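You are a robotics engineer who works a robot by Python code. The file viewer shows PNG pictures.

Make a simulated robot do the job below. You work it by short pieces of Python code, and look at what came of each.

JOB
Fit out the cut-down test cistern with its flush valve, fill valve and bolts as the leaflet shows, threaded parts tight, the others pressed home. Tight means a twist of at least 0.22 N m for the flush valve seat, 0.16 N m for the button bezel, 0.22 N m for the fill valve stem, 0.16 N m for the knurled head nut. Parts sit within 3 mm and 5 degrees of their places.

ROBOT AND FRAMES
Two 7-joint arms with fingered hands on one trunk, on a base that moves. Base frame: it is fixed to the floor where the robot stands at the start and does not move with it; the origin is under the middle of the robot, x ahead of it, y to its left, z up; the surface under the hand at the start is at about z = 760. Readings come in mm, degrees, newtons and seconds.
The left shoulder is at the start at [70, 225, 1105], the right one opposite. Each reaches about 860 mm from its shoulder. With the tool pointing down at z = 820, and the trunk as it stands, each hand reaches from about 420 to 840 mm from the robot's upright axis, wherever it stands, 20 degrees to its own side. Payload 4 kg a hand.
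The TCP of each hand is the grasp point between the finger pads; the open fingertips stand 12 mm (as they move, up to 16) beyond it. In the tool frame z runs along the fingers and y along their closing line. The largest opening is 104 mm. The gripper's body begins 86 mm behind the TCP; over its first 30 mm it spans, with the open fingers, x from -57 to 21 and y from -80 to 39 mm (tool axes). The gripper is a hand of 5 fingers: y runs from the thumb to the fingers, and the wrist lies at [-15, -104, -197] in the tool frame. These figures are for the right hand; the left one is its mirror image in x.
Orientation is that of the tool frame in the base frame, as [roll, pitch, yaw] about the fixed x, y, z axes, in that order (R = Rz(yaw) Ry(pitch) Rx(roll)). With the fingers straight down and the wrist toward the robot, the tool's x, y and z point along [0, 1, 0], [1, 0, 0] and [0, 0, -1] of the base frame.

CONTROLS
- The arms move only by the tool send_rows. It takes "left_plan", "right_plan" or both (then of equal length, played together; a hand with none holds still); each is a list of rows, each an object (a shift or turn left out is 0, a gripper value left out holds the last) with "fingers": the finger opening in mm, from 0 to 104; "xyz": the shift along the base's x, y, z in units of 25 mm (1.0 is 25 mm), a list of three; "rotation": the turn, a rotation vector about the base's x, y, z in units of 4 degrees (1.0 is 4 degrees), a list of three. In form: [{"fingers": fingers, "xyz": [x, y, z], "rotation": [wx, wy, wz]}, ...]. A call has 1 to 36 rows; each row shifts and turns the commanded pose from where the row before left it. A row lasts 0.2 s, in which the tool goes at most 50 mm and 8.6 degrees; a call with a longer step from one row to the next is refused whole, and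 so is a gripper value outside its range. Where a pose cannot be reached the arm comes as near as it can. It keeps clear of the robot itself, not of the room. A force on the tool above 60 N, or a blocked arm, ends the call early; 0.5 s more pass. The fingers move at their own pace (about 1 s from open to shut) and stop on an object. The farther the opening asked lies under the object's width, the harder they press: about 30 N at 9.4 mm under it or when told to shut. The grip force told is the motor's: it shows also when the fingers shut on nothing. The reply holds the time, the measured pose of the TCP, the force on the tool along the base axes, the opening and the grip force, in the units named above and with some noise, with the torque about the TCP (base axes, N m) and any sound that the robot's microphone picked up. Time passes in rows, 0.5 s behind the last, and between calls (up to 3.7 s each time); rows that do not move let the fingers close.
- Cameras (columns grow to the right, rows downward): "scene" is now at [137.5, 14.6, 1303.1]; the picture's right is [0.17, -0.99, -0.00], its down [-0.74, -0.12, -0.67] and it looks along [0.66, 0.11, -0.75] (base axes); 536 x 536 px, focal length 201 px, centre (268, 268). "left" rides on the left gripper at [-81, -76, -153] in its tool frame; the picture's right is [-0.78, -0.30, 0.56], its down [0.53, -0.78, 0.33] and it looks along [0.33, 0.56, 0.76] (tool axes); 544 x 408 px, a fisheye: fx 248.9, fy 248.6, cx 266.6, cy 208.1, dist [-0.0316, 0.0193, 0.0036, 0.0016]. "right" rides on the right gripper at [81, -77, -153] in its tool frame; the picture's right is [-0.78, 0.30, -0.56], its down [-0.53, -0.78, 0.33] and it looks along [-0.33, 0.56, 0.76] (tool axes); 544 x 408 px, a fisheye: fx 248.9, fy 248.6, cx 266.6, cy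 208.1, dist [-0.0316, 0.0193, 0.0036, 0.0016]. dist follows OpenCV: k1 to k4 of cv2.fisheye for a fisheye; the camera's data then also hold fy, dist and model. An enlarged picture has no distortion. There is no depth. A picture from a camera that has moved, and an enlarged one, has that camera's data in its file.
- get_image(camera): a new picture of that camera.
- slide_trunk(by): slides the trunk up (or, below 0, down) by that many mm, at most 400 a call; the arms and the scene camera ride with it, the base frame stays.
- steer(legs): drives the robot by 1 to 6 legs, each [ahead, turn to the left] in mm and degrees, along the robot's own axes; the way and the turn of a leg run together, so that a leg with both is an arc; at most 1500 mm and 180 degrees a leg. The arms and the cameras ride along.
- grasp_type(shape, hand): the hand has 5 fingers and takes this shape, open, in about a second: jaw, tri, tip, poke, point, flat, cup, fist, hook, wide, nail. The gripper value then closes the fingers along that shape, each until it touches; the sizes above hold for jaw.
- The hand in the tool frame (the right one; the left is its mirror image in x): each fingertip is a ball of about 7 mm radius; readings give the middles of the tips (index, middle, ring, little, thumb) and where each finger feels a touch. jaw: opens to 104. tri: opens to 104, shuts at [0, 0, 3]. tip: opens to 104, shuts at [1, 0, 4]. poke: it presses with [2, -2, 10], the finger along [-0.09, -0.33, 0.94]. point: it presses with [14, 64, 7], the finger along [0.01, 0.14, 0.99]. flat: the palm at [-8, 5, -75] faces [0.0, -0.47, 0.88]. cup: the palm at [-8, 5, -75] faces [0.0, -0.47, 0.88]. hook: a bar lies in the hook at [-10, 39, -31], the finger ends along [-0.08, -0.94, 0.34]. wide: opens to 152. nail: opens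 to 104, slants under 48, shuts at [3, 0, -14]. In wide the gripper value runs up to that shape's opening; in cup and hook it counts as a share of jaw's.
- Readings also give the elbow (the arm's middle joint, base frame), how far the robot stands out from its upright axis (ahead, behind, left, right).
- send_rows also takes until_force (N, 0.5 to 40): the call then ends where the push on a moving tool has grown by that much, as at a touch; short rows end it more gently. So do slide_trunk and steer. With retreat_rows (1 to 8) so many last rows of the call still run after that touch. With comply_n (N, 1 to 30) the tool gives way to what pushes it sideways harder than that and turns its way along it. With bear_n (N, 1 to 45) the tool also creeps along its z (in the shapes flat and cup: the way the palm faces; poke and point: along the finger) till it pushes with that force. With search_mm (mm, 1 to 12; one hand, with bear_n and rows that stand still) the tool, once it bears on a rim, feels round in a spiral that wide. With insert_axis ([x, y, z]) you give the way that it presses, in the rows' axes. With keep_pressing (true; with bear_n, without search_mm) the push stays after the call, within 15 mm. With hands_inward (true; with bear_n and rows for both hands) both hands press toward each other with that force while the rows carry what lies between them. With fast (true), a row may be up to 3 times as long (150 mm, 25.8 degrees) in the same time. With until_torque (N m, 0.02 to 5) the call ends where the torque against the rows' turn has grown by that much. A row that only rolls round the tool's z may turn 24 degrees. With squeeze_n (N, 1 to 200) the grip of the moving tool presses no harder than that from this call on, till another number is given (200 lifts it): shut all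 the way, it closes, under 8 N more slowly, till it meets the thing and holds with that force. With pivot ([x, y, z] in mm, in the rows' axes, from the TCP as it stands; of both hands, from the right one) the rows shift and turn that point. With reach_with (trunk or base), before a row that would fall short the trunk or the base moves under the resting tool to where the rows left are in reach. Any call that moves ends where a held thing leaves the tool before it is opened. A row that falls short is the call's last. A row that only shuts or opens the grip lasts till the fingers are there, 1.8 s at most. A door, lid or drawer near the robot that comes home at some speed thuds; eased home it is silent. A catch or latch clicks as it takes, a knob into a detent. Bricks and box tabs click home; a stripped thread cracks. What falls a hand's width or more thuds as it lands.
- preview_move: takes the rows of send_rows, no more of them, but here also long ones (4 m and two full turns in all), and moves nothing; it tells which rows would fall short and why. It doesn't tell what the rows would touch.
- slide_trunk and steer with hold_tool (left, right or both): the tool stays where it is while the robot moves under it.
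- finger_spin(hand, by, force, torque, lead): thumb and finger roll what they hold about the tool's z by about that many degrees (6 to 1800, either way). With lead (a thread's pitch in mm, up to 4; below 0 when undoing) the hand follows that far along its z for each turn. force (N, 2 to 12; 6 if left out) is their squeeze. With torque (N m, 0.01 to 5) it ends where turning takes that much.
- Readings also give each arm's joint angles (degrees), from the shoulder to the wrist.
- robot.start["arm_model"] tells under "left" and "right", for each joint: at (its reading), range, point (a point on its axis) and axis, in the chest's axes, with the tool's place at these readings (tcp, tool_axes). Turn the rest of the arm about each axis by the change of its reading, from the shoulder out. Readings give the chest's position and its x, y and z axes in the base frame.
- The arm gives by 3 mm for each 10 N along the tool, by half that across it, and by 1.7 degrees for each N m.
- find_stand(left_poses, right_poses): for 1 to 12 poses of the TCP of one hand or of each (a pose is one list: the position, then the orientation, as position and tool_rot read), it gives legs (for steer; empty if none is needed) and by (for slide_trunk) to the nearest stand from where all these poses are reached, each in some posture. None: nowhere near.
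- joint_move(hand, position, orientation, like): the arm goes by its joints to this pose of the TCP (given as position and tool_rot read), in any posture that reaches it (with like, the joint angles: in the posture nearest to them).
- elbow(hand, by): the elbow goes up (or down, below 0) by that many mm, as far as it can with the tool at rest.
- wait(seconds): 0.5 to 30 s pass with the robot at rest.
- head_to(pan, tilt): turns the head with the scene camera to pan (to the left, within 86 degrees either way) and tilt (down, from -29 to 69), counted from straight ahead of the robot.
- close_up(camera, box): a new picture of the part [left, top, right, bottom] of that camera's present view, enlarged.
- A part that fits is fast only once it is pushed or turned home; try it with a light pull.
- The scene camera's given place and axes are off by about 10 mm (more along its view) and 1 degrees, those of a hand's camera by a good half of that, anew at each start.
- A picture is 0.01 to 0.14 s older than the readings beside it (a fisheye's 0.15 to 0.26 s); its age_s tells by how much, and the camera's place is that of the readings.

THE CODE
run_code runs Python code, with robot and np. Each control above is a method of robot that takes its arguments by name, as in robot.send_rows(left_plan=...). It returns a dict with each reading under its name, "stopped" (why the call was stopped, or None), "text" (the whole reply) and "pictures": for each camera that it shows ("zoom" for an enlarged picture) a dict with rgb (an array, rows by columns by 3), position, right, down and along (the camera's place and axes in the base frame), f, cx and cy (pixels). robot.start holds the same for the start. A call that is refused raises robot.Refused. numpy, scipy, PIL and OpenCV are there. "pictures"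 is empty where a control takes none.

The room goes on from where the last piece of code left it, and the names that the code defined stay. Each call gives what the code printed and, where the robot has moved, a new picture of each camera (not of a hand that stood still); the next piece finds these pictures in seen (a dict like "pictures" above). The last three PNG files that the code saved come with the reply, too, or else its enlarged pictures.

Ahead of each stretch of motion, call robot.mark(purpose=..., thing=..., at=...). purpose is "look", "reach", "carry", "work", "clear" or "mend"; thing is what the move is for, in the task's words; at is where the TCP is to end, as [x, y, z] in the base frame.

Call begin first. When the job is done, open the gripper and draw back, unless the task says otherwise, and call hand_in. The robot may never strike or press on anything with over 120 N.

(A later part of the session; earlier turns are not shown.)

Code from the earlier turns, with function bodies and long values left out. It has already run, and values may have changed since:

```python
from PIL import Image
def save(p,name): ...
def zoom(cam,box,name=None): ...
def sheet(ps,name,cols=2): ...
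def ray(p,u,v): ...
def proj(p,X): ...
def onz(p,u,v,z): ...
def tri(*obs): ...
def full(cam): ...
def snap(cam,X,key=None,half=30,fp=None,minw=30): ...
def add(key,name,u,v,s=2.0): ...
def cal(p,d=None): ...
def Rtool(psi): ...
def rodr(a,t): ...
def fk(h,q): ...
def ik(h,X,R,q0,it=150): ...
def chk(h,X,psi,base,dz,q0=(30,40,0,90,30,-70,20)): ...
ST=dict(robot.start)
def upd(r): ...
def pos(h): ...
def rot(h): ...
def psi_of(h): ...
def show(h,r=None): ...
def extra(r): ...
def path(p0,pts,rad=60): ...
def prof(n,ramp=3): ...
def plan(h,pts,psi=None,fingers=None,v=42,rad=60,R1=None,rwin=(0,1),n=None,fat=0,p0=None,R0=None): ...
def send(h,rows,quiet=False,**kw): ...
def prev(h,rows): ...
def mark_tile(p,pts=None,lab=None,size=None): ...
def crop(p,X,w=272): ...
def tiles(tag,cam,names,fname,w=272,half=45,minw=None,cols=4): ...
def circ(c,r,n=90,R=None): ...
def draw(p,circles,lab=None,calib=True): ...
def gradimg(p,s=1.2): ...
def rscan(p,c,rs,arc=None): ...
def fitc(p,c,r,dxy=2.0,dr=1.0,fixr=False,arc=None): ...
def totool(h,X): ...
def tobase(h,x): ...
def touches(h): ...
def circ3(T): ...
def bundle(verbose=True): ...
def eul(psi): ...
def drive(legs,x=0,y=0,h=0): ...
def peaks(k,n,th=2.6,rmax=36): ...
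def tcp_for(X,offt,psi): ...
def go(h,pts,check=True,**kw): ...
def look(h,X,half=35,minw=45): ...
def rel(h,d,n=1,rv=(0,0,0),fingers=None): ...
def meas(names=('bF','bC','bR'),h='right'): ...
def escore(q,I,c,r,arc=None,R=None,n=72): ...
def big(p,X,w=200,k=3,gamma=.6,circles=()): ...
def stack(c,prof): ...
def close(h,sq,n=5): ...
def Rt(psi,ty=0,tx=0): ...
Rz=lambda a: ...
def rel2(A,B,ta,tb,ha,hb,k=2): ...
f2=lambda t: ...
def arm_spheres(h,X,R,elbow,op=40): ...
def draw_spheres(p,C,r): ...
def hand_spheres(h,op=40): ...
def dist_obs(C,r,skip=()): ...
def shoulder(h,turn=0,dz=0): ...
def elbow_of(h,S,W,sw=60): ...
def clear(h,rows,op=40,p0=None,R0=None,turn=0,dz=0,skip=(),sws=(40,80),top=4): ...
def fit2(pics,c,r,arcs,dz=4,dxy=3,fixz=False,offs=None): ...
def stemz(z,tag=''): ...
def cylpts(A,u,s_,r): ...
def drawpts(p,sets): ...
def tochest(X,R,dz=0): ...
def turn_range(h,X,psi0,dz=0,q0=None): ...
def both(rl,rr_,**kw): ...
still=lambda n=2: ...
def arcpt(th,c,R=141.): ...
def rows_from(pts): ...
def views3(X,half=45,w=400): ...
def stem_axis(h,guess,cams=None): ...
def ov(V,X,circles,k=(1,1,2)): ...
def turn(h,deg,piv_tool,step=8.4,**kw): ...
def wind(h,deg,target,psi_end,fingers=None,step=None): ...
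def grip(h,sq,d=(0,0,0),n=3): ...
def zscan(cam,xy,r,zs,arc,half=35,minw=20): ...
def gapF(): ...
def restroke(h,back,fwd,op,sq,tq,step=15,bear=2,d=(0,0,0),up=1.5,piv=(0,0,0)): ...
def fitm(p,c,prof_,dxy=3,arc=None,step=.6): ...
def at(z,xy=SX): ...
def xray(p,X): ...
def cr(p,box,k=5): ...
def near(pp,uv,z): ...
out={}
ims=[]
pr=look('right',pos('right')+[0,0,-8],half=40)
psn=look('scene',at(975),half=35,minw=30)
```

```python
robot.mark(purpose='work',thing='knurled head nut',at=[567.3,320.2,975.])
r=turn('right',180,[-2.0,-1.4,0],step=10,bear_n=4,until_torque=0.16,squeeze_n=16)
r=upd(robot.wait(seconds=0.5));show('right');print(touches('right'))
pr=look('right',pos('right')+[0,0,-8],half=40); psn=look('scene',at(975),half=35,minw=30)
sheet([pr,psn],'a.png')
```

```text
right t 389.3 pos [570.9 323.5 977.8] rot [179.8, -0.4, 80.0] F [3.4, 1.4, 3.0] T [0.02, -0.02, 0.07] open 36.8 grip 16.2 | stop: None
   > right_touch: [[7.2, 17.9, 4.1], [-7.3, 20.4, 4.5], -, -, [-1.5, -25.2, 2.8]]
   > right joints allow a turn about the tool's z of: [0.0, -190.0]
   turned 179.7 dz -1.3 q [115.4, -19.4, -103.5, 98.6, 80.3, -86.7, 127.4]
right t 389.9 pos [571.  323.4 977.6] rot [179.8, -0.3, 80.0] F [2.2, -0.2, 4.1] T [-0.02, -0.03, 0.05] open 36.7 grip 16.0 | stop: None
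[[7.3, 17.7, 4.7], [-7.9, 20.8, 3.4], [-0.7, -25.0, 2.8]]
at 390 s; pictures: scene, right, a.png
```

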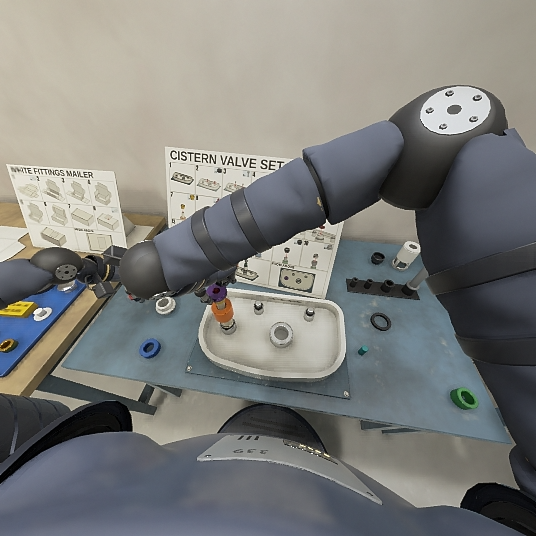

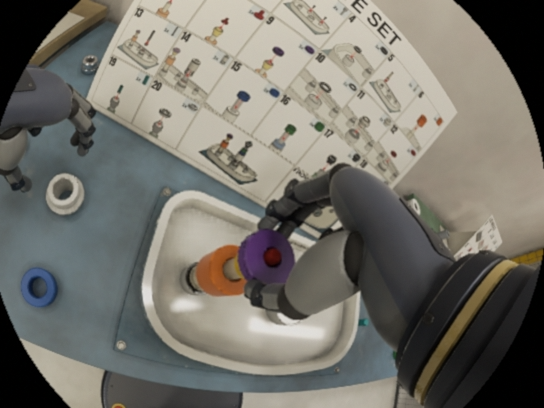

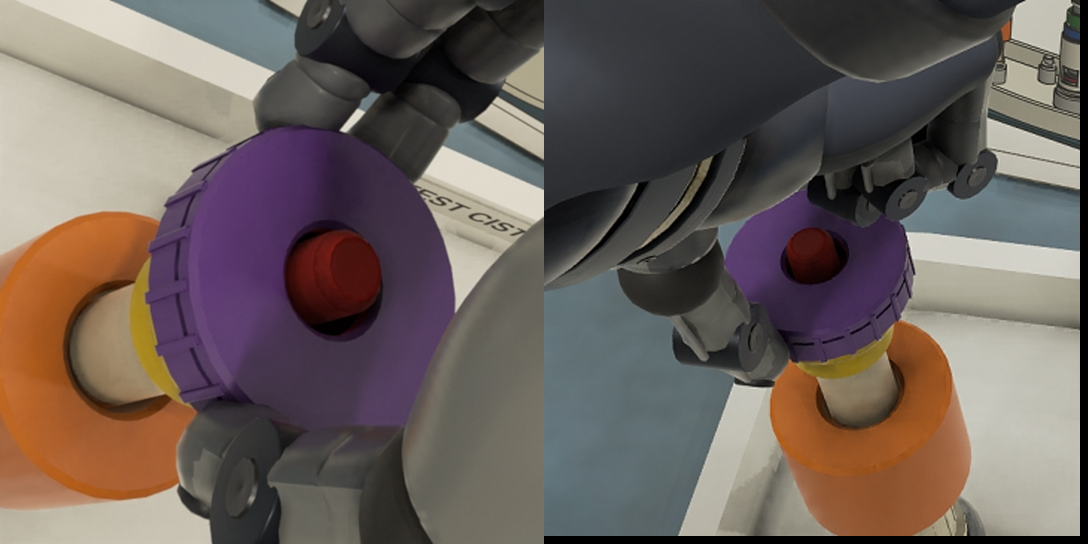

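```python
def stroke(h,piv_tool,back,fwd,op,sq,tq,step=15,bear=3,up=1.5,d=(0,0,0)):
    piv=[float(x) for x in rot(h)@np.array(piv_tool,float)]
    rows=rel(h,[d[0],d[1],up+d[2]],1,fingers=op)+rel(h,[0,0,0],int(np.ceil(back/22)),rv=(0,0,back))
    t=robot.preview_move(**{h+'_plan':rows})['text']
    if not t.startswith('every row is in reach'): print('NOT SENT',t[:400]);return None
    rows=rows[:1]+[{'fingers':op}]+rows[1:]
    r=send(h,rows,quiet=True,pivot=piv)
    print('   wound back: pos',pos(h),'psi',round(psi_of(h),1),'F',ST[h+'_contact_force'],'touch',touches(h),r['stopped'])
    if r['stopped']: return r
    grip(h,sq,n=3)
    return turn(h,fwd,list(piv_tool),step=step,bear_n=bear,until_torque=tq)
r=stroke('right',[-2.4,-1.7,0],185,185,56,16,0.15)
pr=look('right',pos('right')+[0,0,-8],half=40); psn=look('scene',at(975),half=35,minw=30)
sheet([pr,psn],'a.png')
```

```text
wound back: pos [564.3 318.6 975.8] psi 175.3 F [0.4, -0.2, 0.3] touch [[7.3, 17.7, 4.7], [-7.9, 20.8, 3.4], [-0.7, -25.0, 2.8]] None
   grip 10.9 open 37.7 F [-0.67, 0.1, 0.04] [[7.2, 17.0, 4.3], [-8.9, 19.8, 4.6], [-1.0, -26.4, 3.3]]
right t 397.3 pos [571.2 322.6 974.8] rot [179.8, -0.7, 80.1] F [4.9, -0.9, 3.6] T [-0.01, -0.06, 0.05] open 37.1 grip 15.7 | stop: None
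   > right_touch: [[7.7, 17.8, 3.5], [-8.2, 19.8, 3.9], -, -, [0.5, -25.8, 3.4]]
   > right joints allow a turn about the tool's z of: [0.0, -190.0]
   turned 185.1 dz -1.2 q [105.1, -17.6, -97.8, 98.7, 71.6, -96.7, 125.2]
at 397 s; pictures: scene, a.png
```

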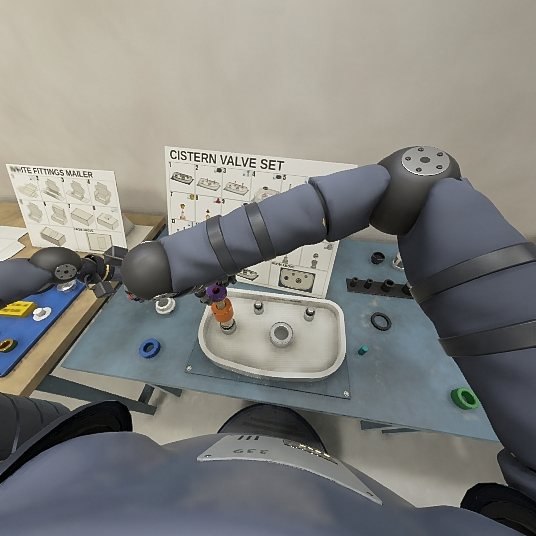

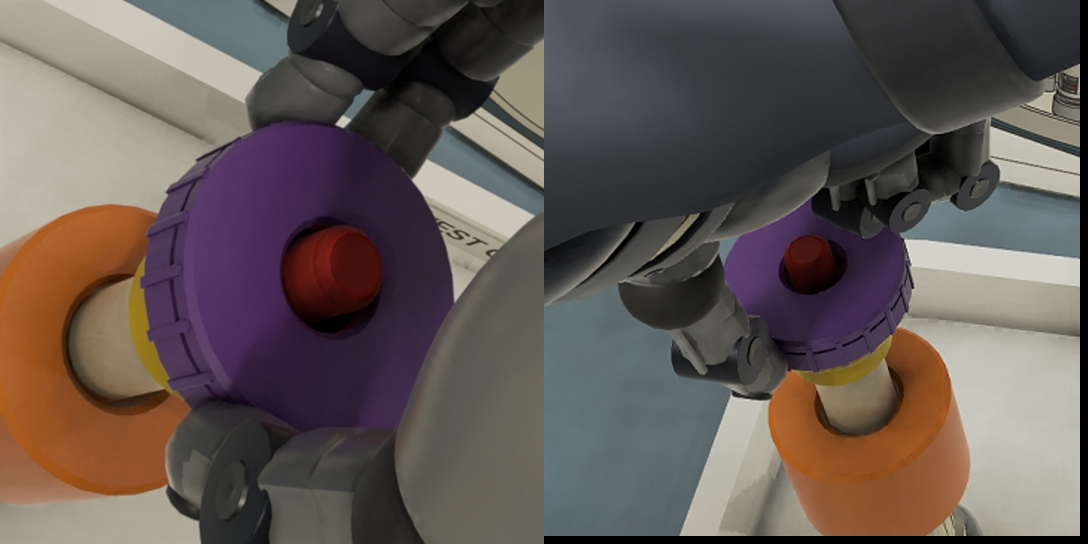

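```python
def stroke(h,pb,pf,back,fwd,op,sq,tq,step=15,bear=3,up=1.5,d=(0,0,0)):
    piv=[float(x) for x in rot(h)@np.array(pb,float)]
    rows=rel(h,[d[0],d[1],up+d[2]],1,fingers=op)+rel(h,[0,0,0],int(np.ceil(back/22)),rv=(0,0,back))
    t=robot.preview_move(**{h+'_plan':rows})['text']
    if not t.startswith('every row is in reach'): print('NOT SENT',t[:400]);return None
    rows=rows[:1]+[{'fingers':op}]+rows[1:]
    r=send(h,rows,quiet=True,pivot=piv)
    print('   wound back: pos',pos(h),'psi',round(psi_of(h),1),'F',ST[h+'_contact_force'],'touch',r.get(h+'_touch'),r['stopped'])
    if r['stopped']: return r
    grip(h,sq,n=3)
    return turn(h,fwd,list(pf),step=step,bear_n=bear,until_torque=tq)
r=stroke('right',[-2.4,-1.7,0],[-2.4,-3.2,0],185,185,56,16,0.15,up=3.5)
if not r['stopped'] and np.hypot(*ST['right_contact_force'][:2])<4:
    r=stroke('right',[-2.4,-3.2,0],[-2.4,-3.2,0],185,185,56,16,0.15,up=3)
pr=look('right',pos('right')+[0,0,-8],half=40); psn=look('scene',at(975),half=35,minw=30)
sheet([pr,psn],'a.png')
```

```text
wound back: pos [566.  318.1 978. ] psi 175.2 F [0.4, -0.6, 0.8] touch None None
   grip 11.6 open 37.5 F [-0.39, 0.14, 0.06] [[7.6, 18.1, 3.3], [-8.3, 21.0, 4.7], [-0.5, -25.8, 3.6]]
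right t 404.8 pos [571.8 322.4 976.5] rot [179.8, -0.4, 80.1] F [0.6, 0.6, 2.0] T [-0.02, -0.02, 0.01] open 35.9 grip 16.3 | stop: None
   > right_touch: [[6.6, 16.4, 3.7], [-7.9, 18.4, 3.7], -, -, [-0.4, -25.9, 3.5]]
   > right joints allow a turn about the tool's z of: [0.0, -190.0]
   turned 185.0 dz -0.6 q [107.7, -17.9, -99.2, 98.4, 73.9, -94.3, 125.3]
   wound back: pos [563.5 317.9 979.3] psi 175.4 F [0.2, 0.5, 0.1] touch None None
   grip 16.1 open 35.9 F [-0.38, -0.3, 0.19] [[7.0, 17.0, 6.1], [-8.3, 18.1, 5.3], [-0.9, -26.7, 3.1]]
right t 412.7 pos [572.2 324.  979. ] rot [180.0, -0.6, 79.8] F [2.0, 1.7, 3.7] T [0.0, -0.15, 0.05] open 33.2 grip 15.5 | stop: None
   > right_touch: [[8.1, 15.3, 7.0], [-7.8, 18.6, 4.5], -, -, [-2.1, -26.5, 3.1]]
   > right joints allow a turn about the tool's z of: [10.0, -190.0]
   turned 185.4 dz 0.9 q [105.3, -17.4, -97.3, 98.3, 72.0, -96.8, 124.5]
at 413 s; pictures: scene, right, a.png
```

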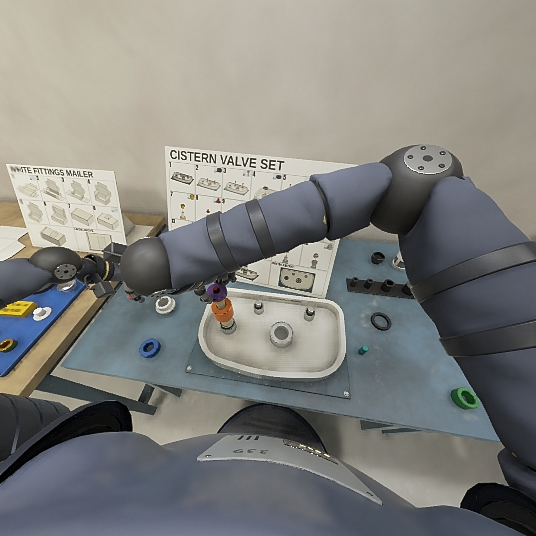

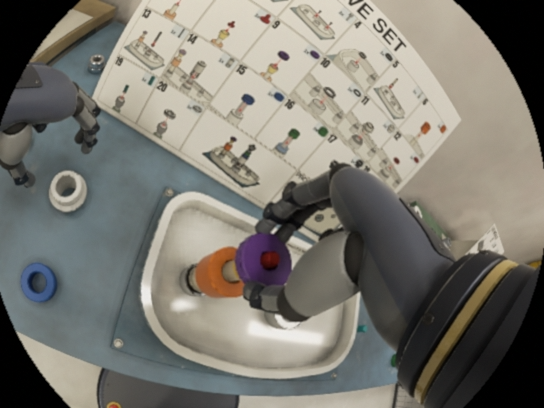

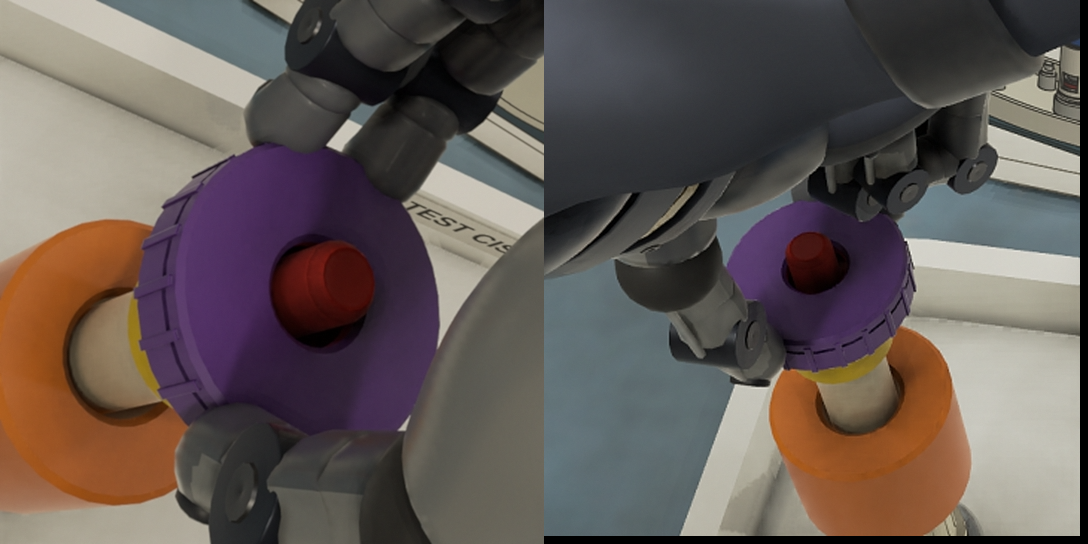

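```python
c,r_,s=fitc(psn,at(977),23.3,dxy=3,dr=.5,arc=(120,330));c1,r1,s1=fitc(pr,at(977),23.5,dxy=3,dr=.5,arc=(0,200))
print(c,r_,s,c1,r1,s1,tri(xray(psn,c),xray(pr,c1)))
print(zscan('scene',(567.6,320.6),23.3,np.arange(970,984,.25),(140,300))[0])
sheet([draw(psn,[(c,r_)]),draw(pr,[(c1,r1)])],'a.png')
```

```text
[565.35 316.99 977.  ] 22.572509128393726 5.200921011466799 [566.07 320.74 977.  ] 23.87089491641605 3.750874639864026 (array([567.49, 318.47, 973.34]), [0.1, 0.1])
[(971.8, 4.5), (973.2, 4.1)]
at 413 s; pictures: a.png
```

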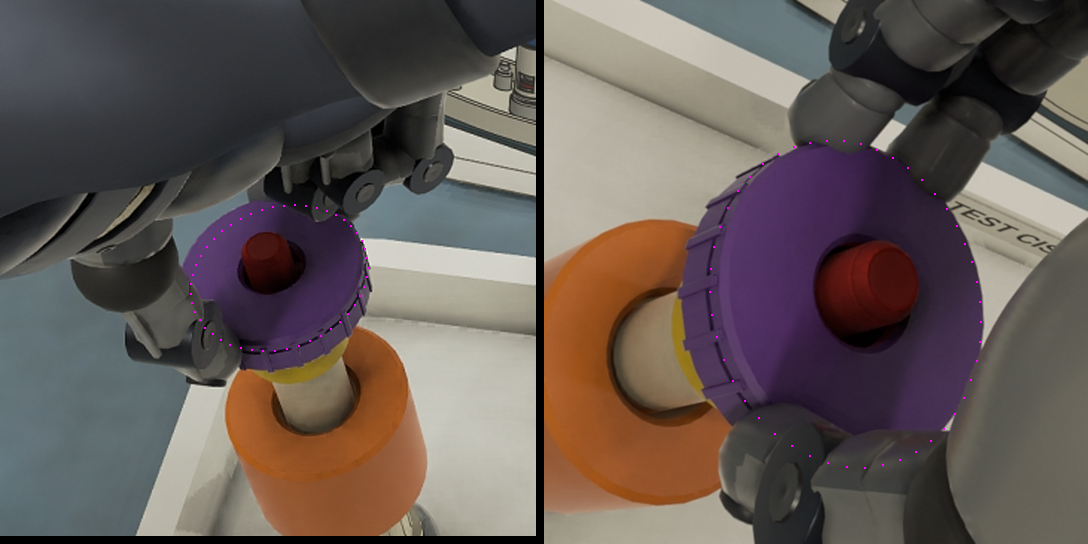

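```python
def stroke(h,pb,pf,back,fwd,op,sq,tq,step=15,bear=3,z=None,d=(0,0),up=0.5):
    piv=[float(x) for x in rot(h)@np.array(pb,float)]
    dz=0 if z is None else z-pos(h)[2]-up
    rows=rel(h,[0,0,up],1,fingers=op)+rel(h,[d[0],d[1],dz],int(np.ceil(back/22)),rv=(0,0,back))
    t=robot.preview_move(**{h+'_plan':rows})['text']
    if not t.startswith('every row is in reach'): print('NOT SENT',t[:400]);return None
    rows=rows[:1]+[{'fingers':op}]+rows[1:]
    r=send(h,rows,quiet=True,pivot=piv)
    print('   wound back: pos',pos(h),'psi',round(psi_of(h),1),'F',ST[h+'_contact_force'],'touch',r.get(h+'_touch'),r['stopped'])
    if r['stopped']: return r
    e=0 if z is None else z-pos(h)[2]
    grip(h,sq,d=(0,0,e) if abs(e)>1.5 else (0,0,0),n=3)
    return turn(h,fwd,list(pf),step=step,bear_n=bear,until_torque=tq)
r=stroke('right',[-2.4,-3.2,0],[-2.4,-3.0,0],185,185,56,18,0.15,z=974,d=(0.5,0))
pr=look('right',pos('right')+[0,0,-8],half=40); psn=look('scene',at(975),half=35,minw=30)
print(zscan('scene',(567.6,320.6),23.3,np.arange(964,984,.25),(140,300))[0])
sheet([pr,psn],'a.png')
```

```text
wound back: pos [563.6 318.6 972.8] psi 175.3 F [-0.8, 0.7, -0.1] touch None None
   grip 12.7 open 38.6 F [-0.16, 0.16, -0.02] [[7.6, 18.5, 5.0], [-6.9, 18.3, 3.7], [-1.4, -26.7, 2.9]]
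right t 421.1 pos [571.4 322.3 971.3] rot [-179.7, -0.4, 80.3] F [0.8, 0.4, 4.2] T [0.0, 0.02, 0.03] open 36.8 grip 17.9 | stop: None
   > right_touch: [[7.0, 17.6, 4.7], [-8.6, 19.1, 4.0], -, -, [-1.5, -26.8, 3.0]]
   > right joints allow a turn about the tool's z of: [10.0, -190.0]
   turned 184.8 dz -1.0 q [104.3, -17.5, -98.2, 98.5, 71.1, -96.4, 124.6]
[(970.8, 4.8), (972.0, 4.8), (974.5, 3.1)]
at 421 s; pictures: scene, right, a.png
```

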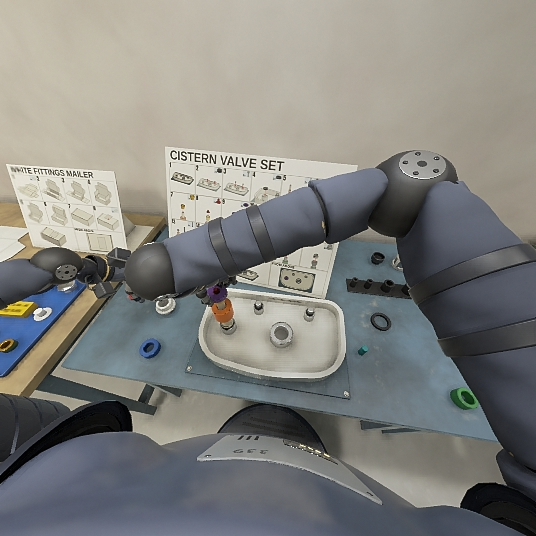

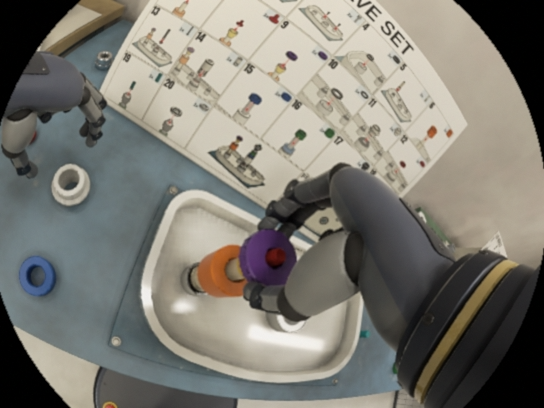

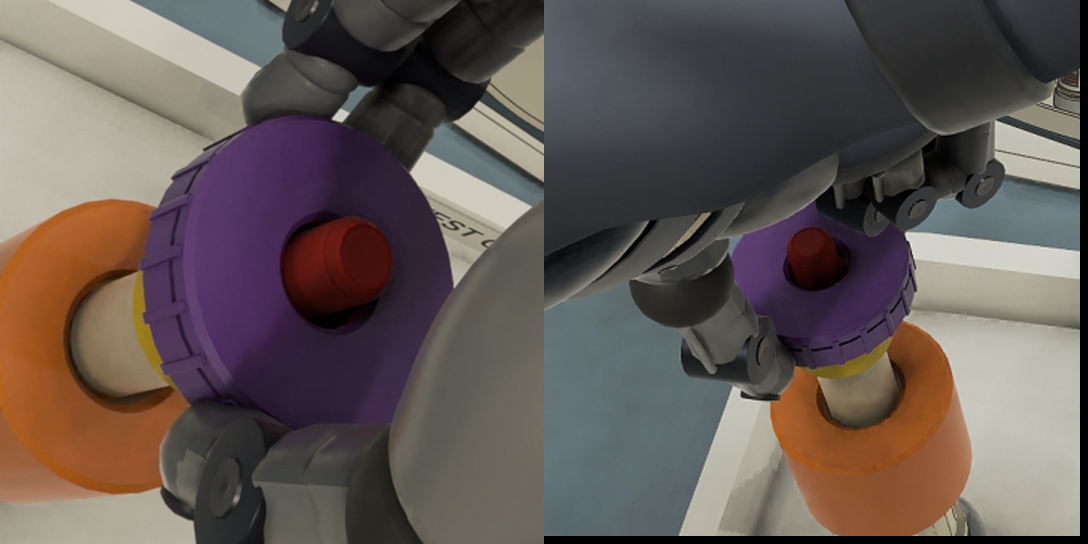

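```python
r=stroke('right',[-2.4,-3.0,0],[-2.4,-3.0,0],185,185,56,20,0.13,z=973,step=12)
pr=look('right',pos('right')+[0,0,-8],half=40); psn=look('scene',at(975),half=35,minw=30)
print(zscan('scene',(567.6,320.6),23.3,np.arange(964,984,.25),(140,300))[0])
sheet([pr,psn],'a.png')
```

```text
wound back: pos [564.3 318.4 971. ] psi 175.3 F [0.0, 0.0, 0.9] touch None None
   grip 20.1 open 40.0 F [-0.39, -0.02, -0.11] [[5.7, 18.0, 3.8], [-6.4, 18.6, 4.3], [-1.0, -27.3, 2.2]]
right t 429.7 pos [572.1 324.1 971.5] rot [179.9, -0.1, 80.6] F [1.7, 1.1, 4.7] T [-0.02, -0.02, 0.16] open 35.3 grip 19.6 | stop: None
   > right_touch: [[6.9, 17.3, 2.8], [-6.8, 18.6, 4.4], -, -, [-3.3, -27.0, 3.4]]
   > right joints allow a turn about the tool's z of: [10.0, -190.0]
   turned 184.6 dz -1.5 q [101.4, -17.3, -96.6, 98.4, 68.4, -99.2, 123.3]
[(969.8, 4.4), (971.0, 4.1)]
at 430 s; pictures: scene, a.png
```

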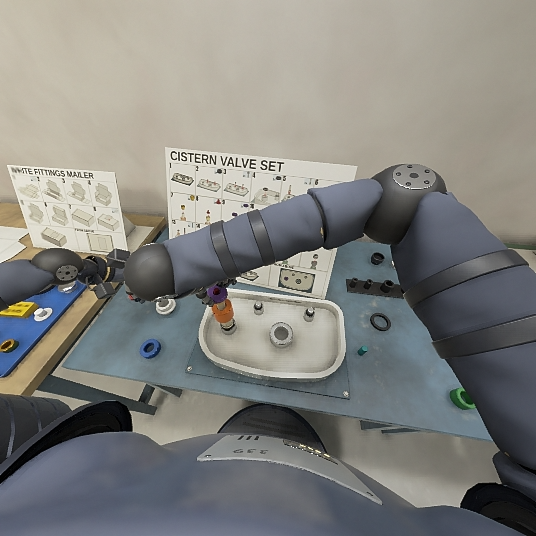

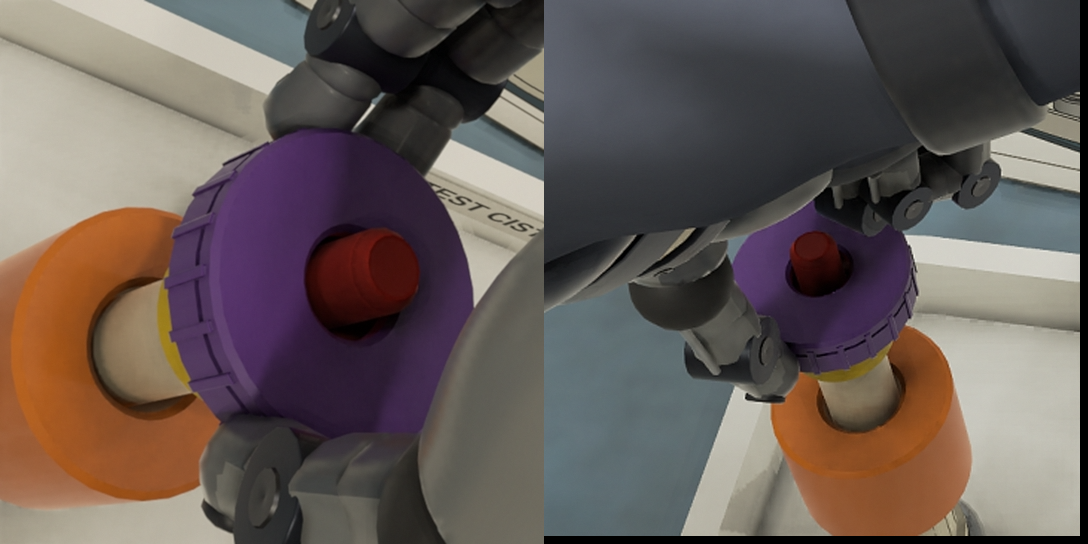

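```python
def tq(h,n=4):
    v=[]
    for i in range(n):
        r=robot.get_image(camera='scene');v.append(r.get(h+'_torque'))
    return v
print(tq('right'))
r=turn('right',9,[-2.4,-3.0,0],step=3,until_torque=0.08)
print(tq('right',6))
```

```text
[None, None, None, None]
right t 431.0 pos [571.8 321.  972. ] rot [179.8, -0.3, 71.5] F [2.7, 1.1, 4.2] T [0.01, 0.02, 0.14] open 35.4 grip 19.7 | stop: None
   > right_touch: [[6.6, 17.0, 3.3], [-6.6, 19.4, 3.9], -, -, [-1.1, -27.2, 2.7]]
   > right joints allow a turn about the tool's z of: [0.0, -200.0]
   turned 9.1 dz 0.5 q [98.4, -19.5, -95.0, 94.7, 68.8, -105.9, 129.1]
[None, None, None, None, None, None]
at 431 s; pictures: scene, right
```

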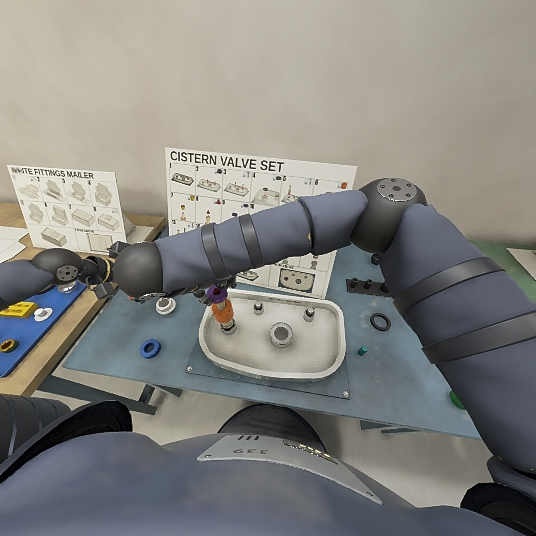

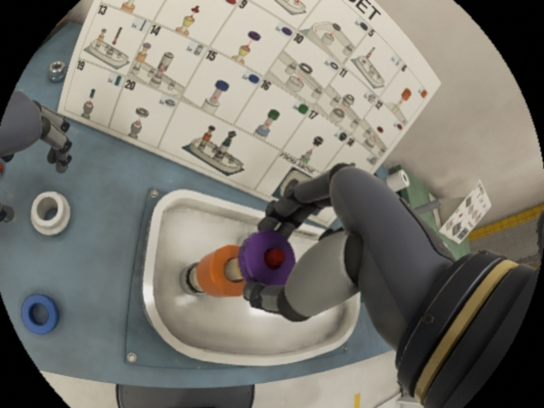

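```python
r=stroke('right',[-2.4,-3.0,0],[-2.4,-3.0,0],88,85,56,24,0.22,z=972,step=5,bear=2)
for i in range(3):
    r=upd(robot.wait(seconds=0.5));print(ST['right_torque'],ST['right_contact_force'],touches('right'))
```

```text
wound back: pos [566.6 325.6 971.1] psi 69.5 F [-0.1, -0.4, 0.2] touch None None
   grip 24.0 open 32.9 F [0.09, -0.23, -0.06] [[9.1, 17.0, 4.3], [-6.6, 19.2, 3.8], [-0.8, -26.2, 3.5]]
right t 440.5 pos [573.1 322.6 970.4] rot [-179.8, 0.1, 74.5] F [0.1, -0.6, 0.1] T [-0.05, 0.0, 0.1] open 32.4 grip 24.4 | stop: None
   > right_touch: [[7.0, 17.1, 4.0], [-7.6, 20.2, 3.7], -, -, [0.7, -25.2, 3.1]]
   > right joints allow a turn about the tool's z of: [10.0, -200.0]
   turned 84.8 dz -0.6 q [89.6, -18.5, -89.6, 95.6, 59.3, -112.6, 122.4]
[-0.02, 0.0, 0.11] [1.4, -1.7, 0.4] [[6.9, 19.2, 4.7], [-7.6, 18.9, 4.0], [1.0, -26.5, 2.2]]
[0.0, 0.0, 0.09] [0.0, -0.7, 1.0] [[7.0, 17.8, 3.9], [-7.1, 19.9, 3.6], [1.2, -26.2, 2.8]]
[-0.03, -0.04, 0.07] [0.3, -1.4, 2.0] [[6.6, 18.0, 3.8], [-6.3, 20.0, 3.7], [1.8, -25.5, 2.1]]
at 442 s; pictures: scene, right
```

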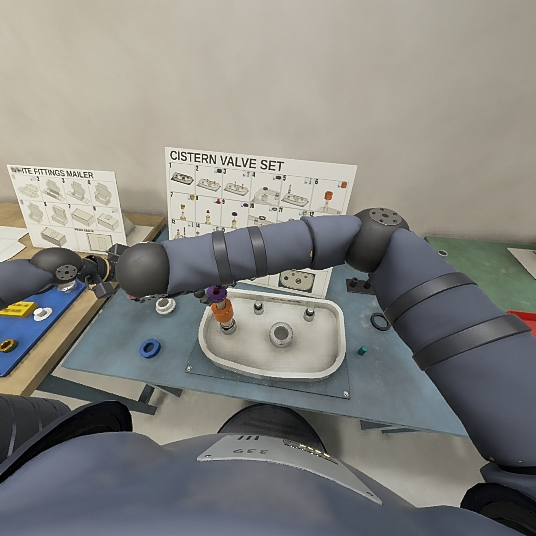

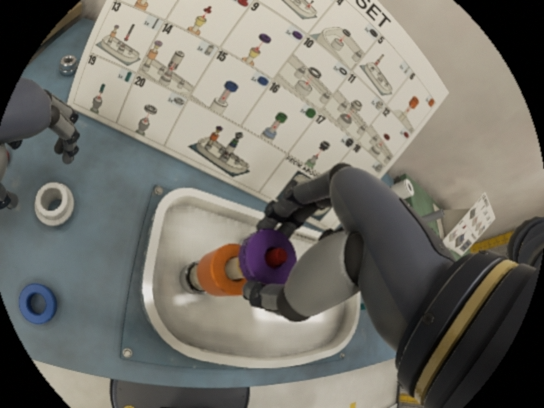

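```python
old_psn=psn;old_pr=pr
pr=look('right',pos('right')+[0,0,-8],half=40); psn=look('scene',at(975),half=35,minw=30)
for i in range(3): print(zscan('scene',(567.6,320.6),23.3,np.arange(964,984,.25),(170,300))[0])
sheet([big(old_psn,at(968),w=260,k=2,gamma=.7),big(psn,at(968),w=260,k=2,gamma=.7),old_pr,pr],'a.png')
```

```text
[(970.5, 5.8), (972.0, 5.9), (974.8, 3.9), (977.2, 3.0)]
[(970.5, 5.8), (972.0, 5.9), (974.8, 3.9), (977.2, 3.0)]
[(970.5, 5.8), (972.0, 5.9), (974.8, 3.9), (977.2, 3.0)]
at 442 s; pictures: a.png
```

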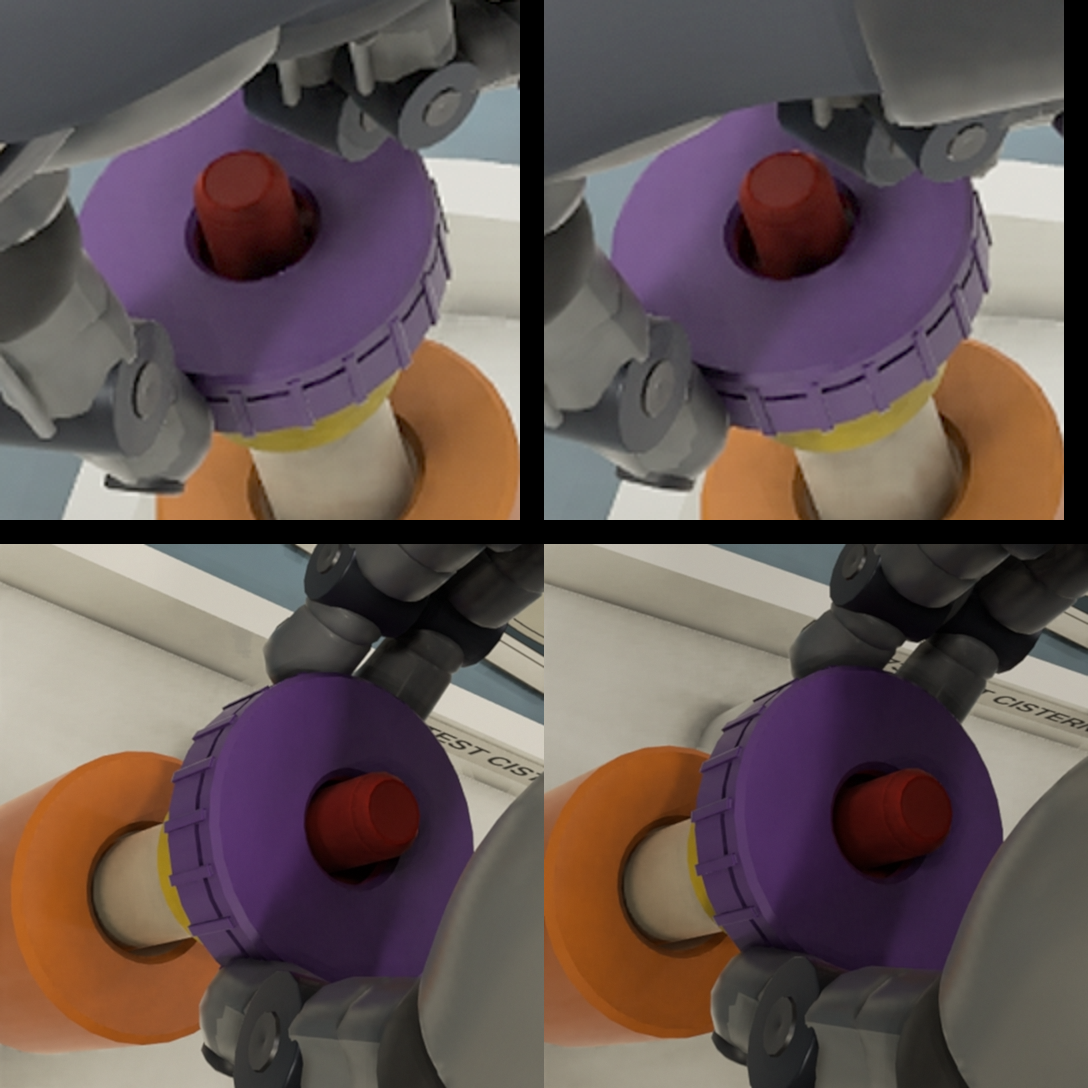

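```python
ims=[]
for pp,uvh,uvp in ((old_pr,(357,282),(392,266)),(pr,(340,278),(380,262))):
    h0=near(pp,uvh,975);p0_=near(pp,uvp,987)
    ch,rh,sh=fitc(pp,h0,7.7,dxy=1,dr=.1,fixr=True)
    co,ro,so=fitc(pp,h0,23.5,dxy=1.5,dr=.5,arc=(-80,100))
    cp,rp,sp=fitc(pp,p0_,4.2,dxy=.6,dr=.5)
    print(ch.round(2),round(sh,1),co.round(2),round(ro,1),'pin',cp.round(2),round(rp,1),'pin-hole',(cp-ch).round(2),'cam',np.round(cal(pp)['position']))
    ims.append(big(pp,at(980),w=180,k=3,gamma=.55,circles=[(ch,rh),(cp,rp),(co,ro)]))
for pp,uvh,uvp in ((old_psn,(274,268),(269,246)),(psn,(271,268),(267,246))):
    h0=at(975);p0_=at(987)
    ch,rh,sh=fitc(pp,h0,8.5,dxy=2.5,fixr=True)
    cp,rp,sp=fitc(pp,p0_,4.2,dxy=2,dr=.5)
    print(ch.round(2),round(sh,1),'pin',cp.round(2),round(rp,1),'pin-hole',(cp-ch).round(2))
    ims.append(big(pp,at(980),w=135,k=4,gamma=.55,circles=[(ch,rh),(cp,rp)]))
sheet(ims,'a.png')
```

```text
[568.04 318.51 975.  ] 3.6 [567.37 318.8  975.  ] 24.1 pin [568.31 319.32 987.  ] 4.4 pin-hole [ 0.27  0.8  12.  ] cam [ 509.  418. 1129.]
[568.09 320.75 975.  ] 3.2 [567.13 320.79 975.  ] 24.8 pin [568.15 320.47 987.  ] 4.5 pin-hole [ 0.06 -0.29 12.  ] cam [ 519.  425. 1128.]
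[568.05 320.27 975.  ] 4.1 pin [567.62 319.85 987.  ] 4.4 pin-hole [-0.43 -0.42 12.  ]
[568.   321.25 975.  ] 4.1 pin [567.35 319.81 987.  ] 4.4 pin-hole [-0.65 -1.44 12.  ]
at 442 s; pictures: a.png
```

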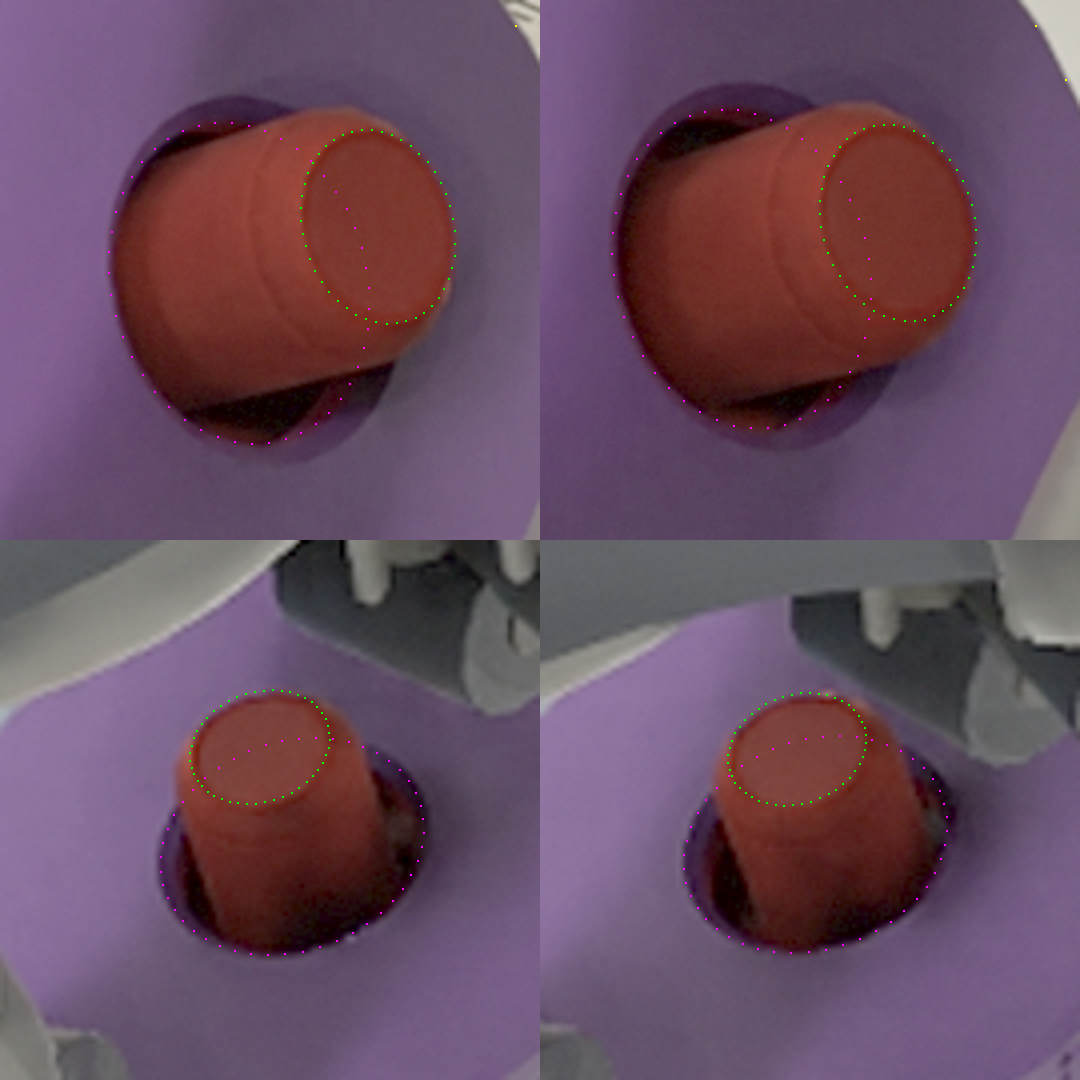

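```python
def enh(p,X,w,k,lo=None,hi=None):
    im=np.asarray(big(p,X,w=w,k=k,gamma=1.0)).astype(float)
    g=im.mean(2);from scipy.ndimage import gaussian_filter as gf
    d=gf(g,2)-gf(g,14)
    return Image.fromarray(np.clip(128+d*14,0,255).astype('uint8')).convert('RGB')
Xs=at(945)+np.array([-9,-6,0])
sheet([big(old_psn,Xs,w=170,k=3,gamma=.8),big(psn,Xs,w=170,k=3,gamma=.8),enh(old_psn,Xs,170,3),enh(psn,Xs,170,3)],'a.png')
```

```text
at 442 s; pictures: a.png
```

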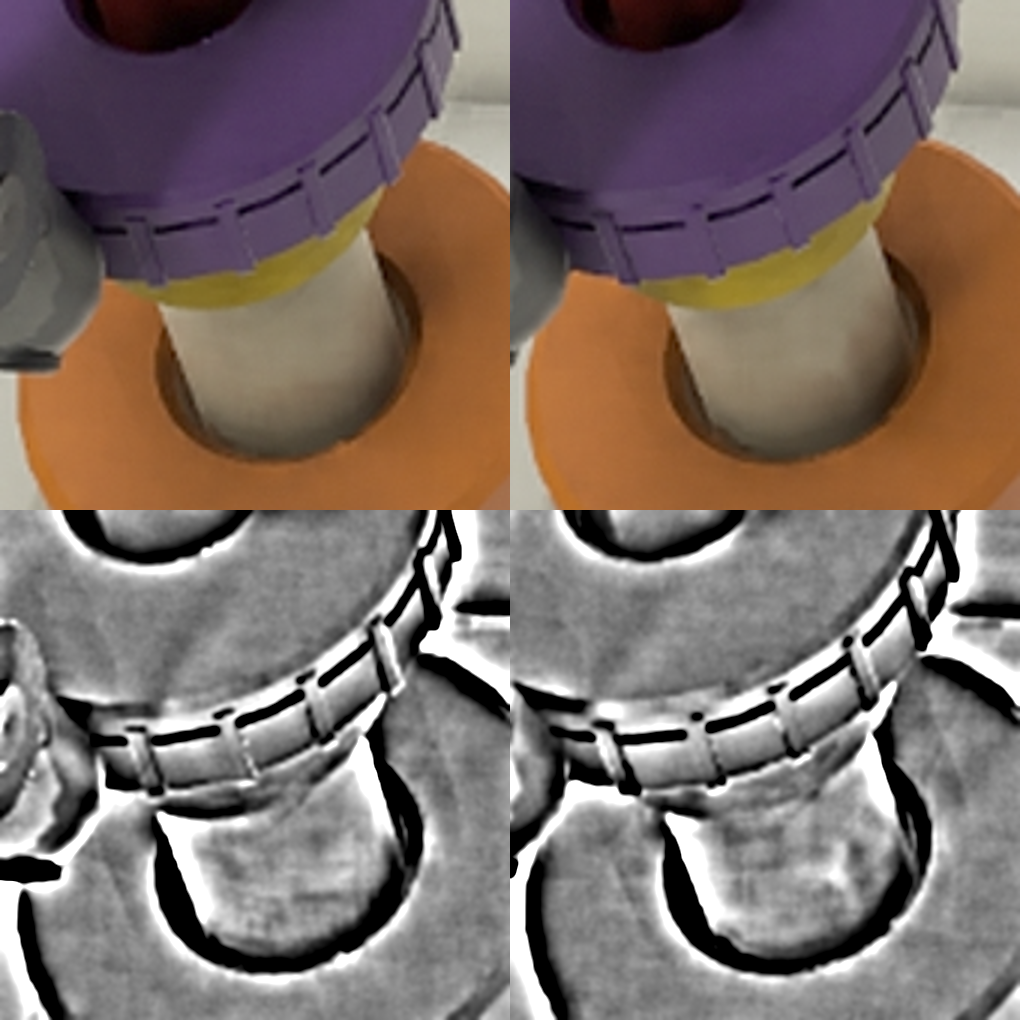

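```python
old_psn=psn;old_pr=pr
r=stroke('right',[-2.4,-3.0,0],[-2.4,-3.0,0],176,60,56,24,0.22,z=972,step=7.5,bear=2)
for i in range(2):
    if r['stopped']: break
    T=ST['right_torque'][2]
    if T>0.2: break
    r=turn('right',58,[-2.4,-3.0,0],step=7.5,until_torque=max(0.04,0.22-T),bear_n=2)
pr=look('right',pos('right')+[0,0,-8],half=40); psn=look('scene',at(975),half=35,minw=30)
print(zscan('scene',(567.6,320.6),23.3,np.arange(964,984,.25),(170,300))[0])
sheet([big(old_psn,at(968),w=260,k=2,gamma=.7),big(psn,at(968),w=260,k=2,gamma=.7),old_pr,pr],'a.png')
```

```text
wound back: pos [563.5 320.2 972. ] psi 160.3 F [0.0, 0.2, 1.0] touch None None
   grip 17.5 open 36.6 F [-0.21, -0.02, -0.13] [[6.2, 18.1, 3.7], [-6.9, 18.8, 2.6], [-0.5, -27.1, 3.4]]
right t 449.3 pos [566.1 325.4 971.8] rot [-179.8, -0.1, -169.6] F [1.4, 0.9, 0.8] T [0.01, -0.05, 0.12] open 34.0 grip 23.4 | stop: None
   > right_touch: [[6.9, 17.7, 3.4], [-6.6, 19.9, 3.5], -, -, [0.3, -27.1, 3.2]]
   > right joints allow a turn about the tool's z of: [110.0, -80.0]
   turned 59.9 dz 0.2 q [92.5, 4.3, -92.3, 97.9, 98.3, -51.2, -10.0]
right t 451.3 pos [568.7 325.7 971.4] rot [179.9, -0.1, 132.4] F [0.4, -0.6, 0.3] T [0.0, 0.03, 0.08] open 33.2 grip 23.7 | stop: None
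   > right_touch: [[7.2, 18.1, 4.5], [-6.6, 19.1, 3.8], -, -, [-0.4, -26.7, 1.8]]
   > right joints allow a turn about the tool's z of: [60.0, -140.0]
   turned 58.0 dz -0.4 q [99.8, -1.6, -97.0, 110.6, 59.8, -68.3, 78.2]
right t 453.4 pos [572.8 322.2 969.6] rot [179.9, -0.2, 74.1] F [3.1, -1.0, 0.9] T [-0.01, -0.02, 0.1] open 33.5 grip 24.2 | stop: None
   > right_touch: [[6.3, 18.6, 4.4], [-7.2, 18.5, 4.4], -, -, [0.8, -27.8, 2.6]]
   > right joints allow a turn about the tool's z of: [0.0, -200.0]
   turned 58.3 dz -1.8 q [97.7, -18.8, -94.4, 95.7, 67.4, -105.5, 126.8]
[(970.0, 5.6), (971.2, 5.8), (973.8, 3.6)]
at 453 s; pictures: scene, a.png
```

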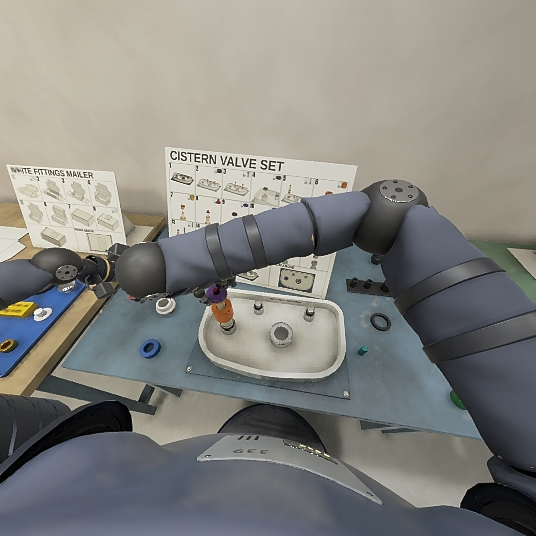

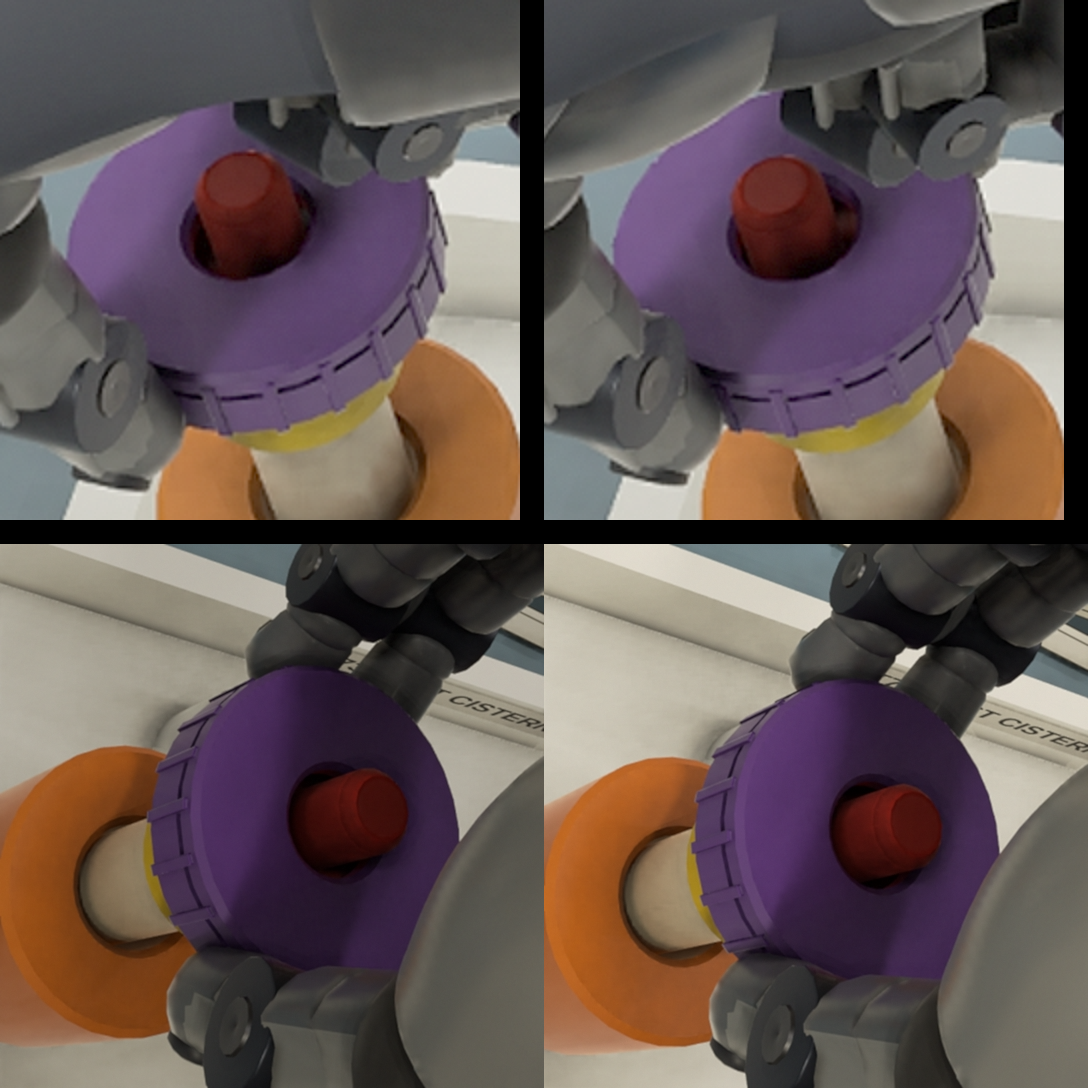

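```python
for r_ in (13,14,14.5,15,15.5,16):
    print(r_,zscan('scene',(567.6,320.4),r_,np.arange(938,958,.25),(170,260))[0],zscan('right',(567.6,320.4),r_,np.arange(938,958,.25),(80,160))[0])
Xs=at(925)+np.array([-9,-6,0])
sheet([enh(old_psn,Xs,250,2),enh(psn,Xs,250,2),big(psn,at(955),w=170,k=3,circles=[(at(945.3),14.5),(at(961),24)]),big(pr,at(955),w=250,k=2,circles=[(at(945.3),14.5),(at(961),24)])],'a.png')
print(ST['left_joint angles'],ST['left_elbow'])
print([ (j['range']) for j in robot.start['arm_model']['left']['joints']] if 'joints' in robot.start['arm_model']['left'] else robot.start['arm_model']['left'])
```

```text
13 [(940.2, 5.1), (946.2, 4.1), (954.5, 5.0), (956.0, 4.3)] [(939.8, 4.3), (942.8, 3.8), (951.5, 3.6), (952.8, 3.3)]
14 [(941.8, 5.2), (947.8, 4.1), (956.0, 5.0), (957.5, 4.3)] [(941.8, 4.1), (944.5, 3.8), (953.2, 3.6), (954.5, 3.2)]
14.5 [(942.8, 5.3), (948.5, 4.1), (956.8, 4.9)] [(942.0, 4.0), (942.8, 4.0), (945.5, 3.9), (954.0, 3.7), (955.2, 3.3)]
15 [(943.5, 5.2), (949.2, 4.2)] [(943.0, 3.7), (943.8, 3.7), (944.8, 3.5), (946.2, 3.7), (955.0, 3.5), (956.2, 3.2)]
15.5 [(944.5, 5.1), (950.0, 4.2)] [(944.0, 3.8), (944.8, 3.8), (945.8, 3.6), (947.2, 4.0), (955.8, 3.5), (957.0, 3.3)]
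16 [(945.2, 5.0), (950.8, 4.2)] [(944.2, 3.6), (944.8, 3.6), (945.8, 3.7), (946.8, 3.6), (948.2, 4.0), (956.8, 3.5)]
[92.7, 99.6, -111.0, 120.2, 82.4, -37.5, -3.2] [239.1, 701.9, 1158.7]
{'at': [56.07, 9.69, -15.22, 99.57, 15.32, -115.12, 18.23], 'range': [[-66.0, 170.0], [-23.0, 147.0], [-147.0, 147.0], [2.0, 144.0], [-164.0, 164.0], [-115.0, 115.0], [-172.0, 172.0]], 'point': [[69.8, 155.1, 0.1], [69.8, 225.1, 0.1], [150.8, 241.8, -54.4], [351.2, 275.4, -166.0], [412.1, 249.8, -89.3], [503.0, 190.1, 91.3], [536.1, 190.1, 47.4]], 'axis': [[0.0, -1.0, 0.0001], [0.5581, 0.0001, 0.8298], [-0.818, -0.1682, 0.5501], [-0.0118, -0.9512, -0.3084], [-0.4312, 0.2831, -0.8567], [-0.2498, -0.9498, -0.1882], [-0.6019, 0.0001, 0.7986]], 'slides': [False, False, False, False, False, False, False], 'tcp': [607.4, 175.1, -105.9], 'tool_axes': [[0.0, 1.0, -0.0001], [1.0, 0.0, 0.0001], [0.0001, -0.0001, -1.0]]}
at 453 s; pictures: a.png
```

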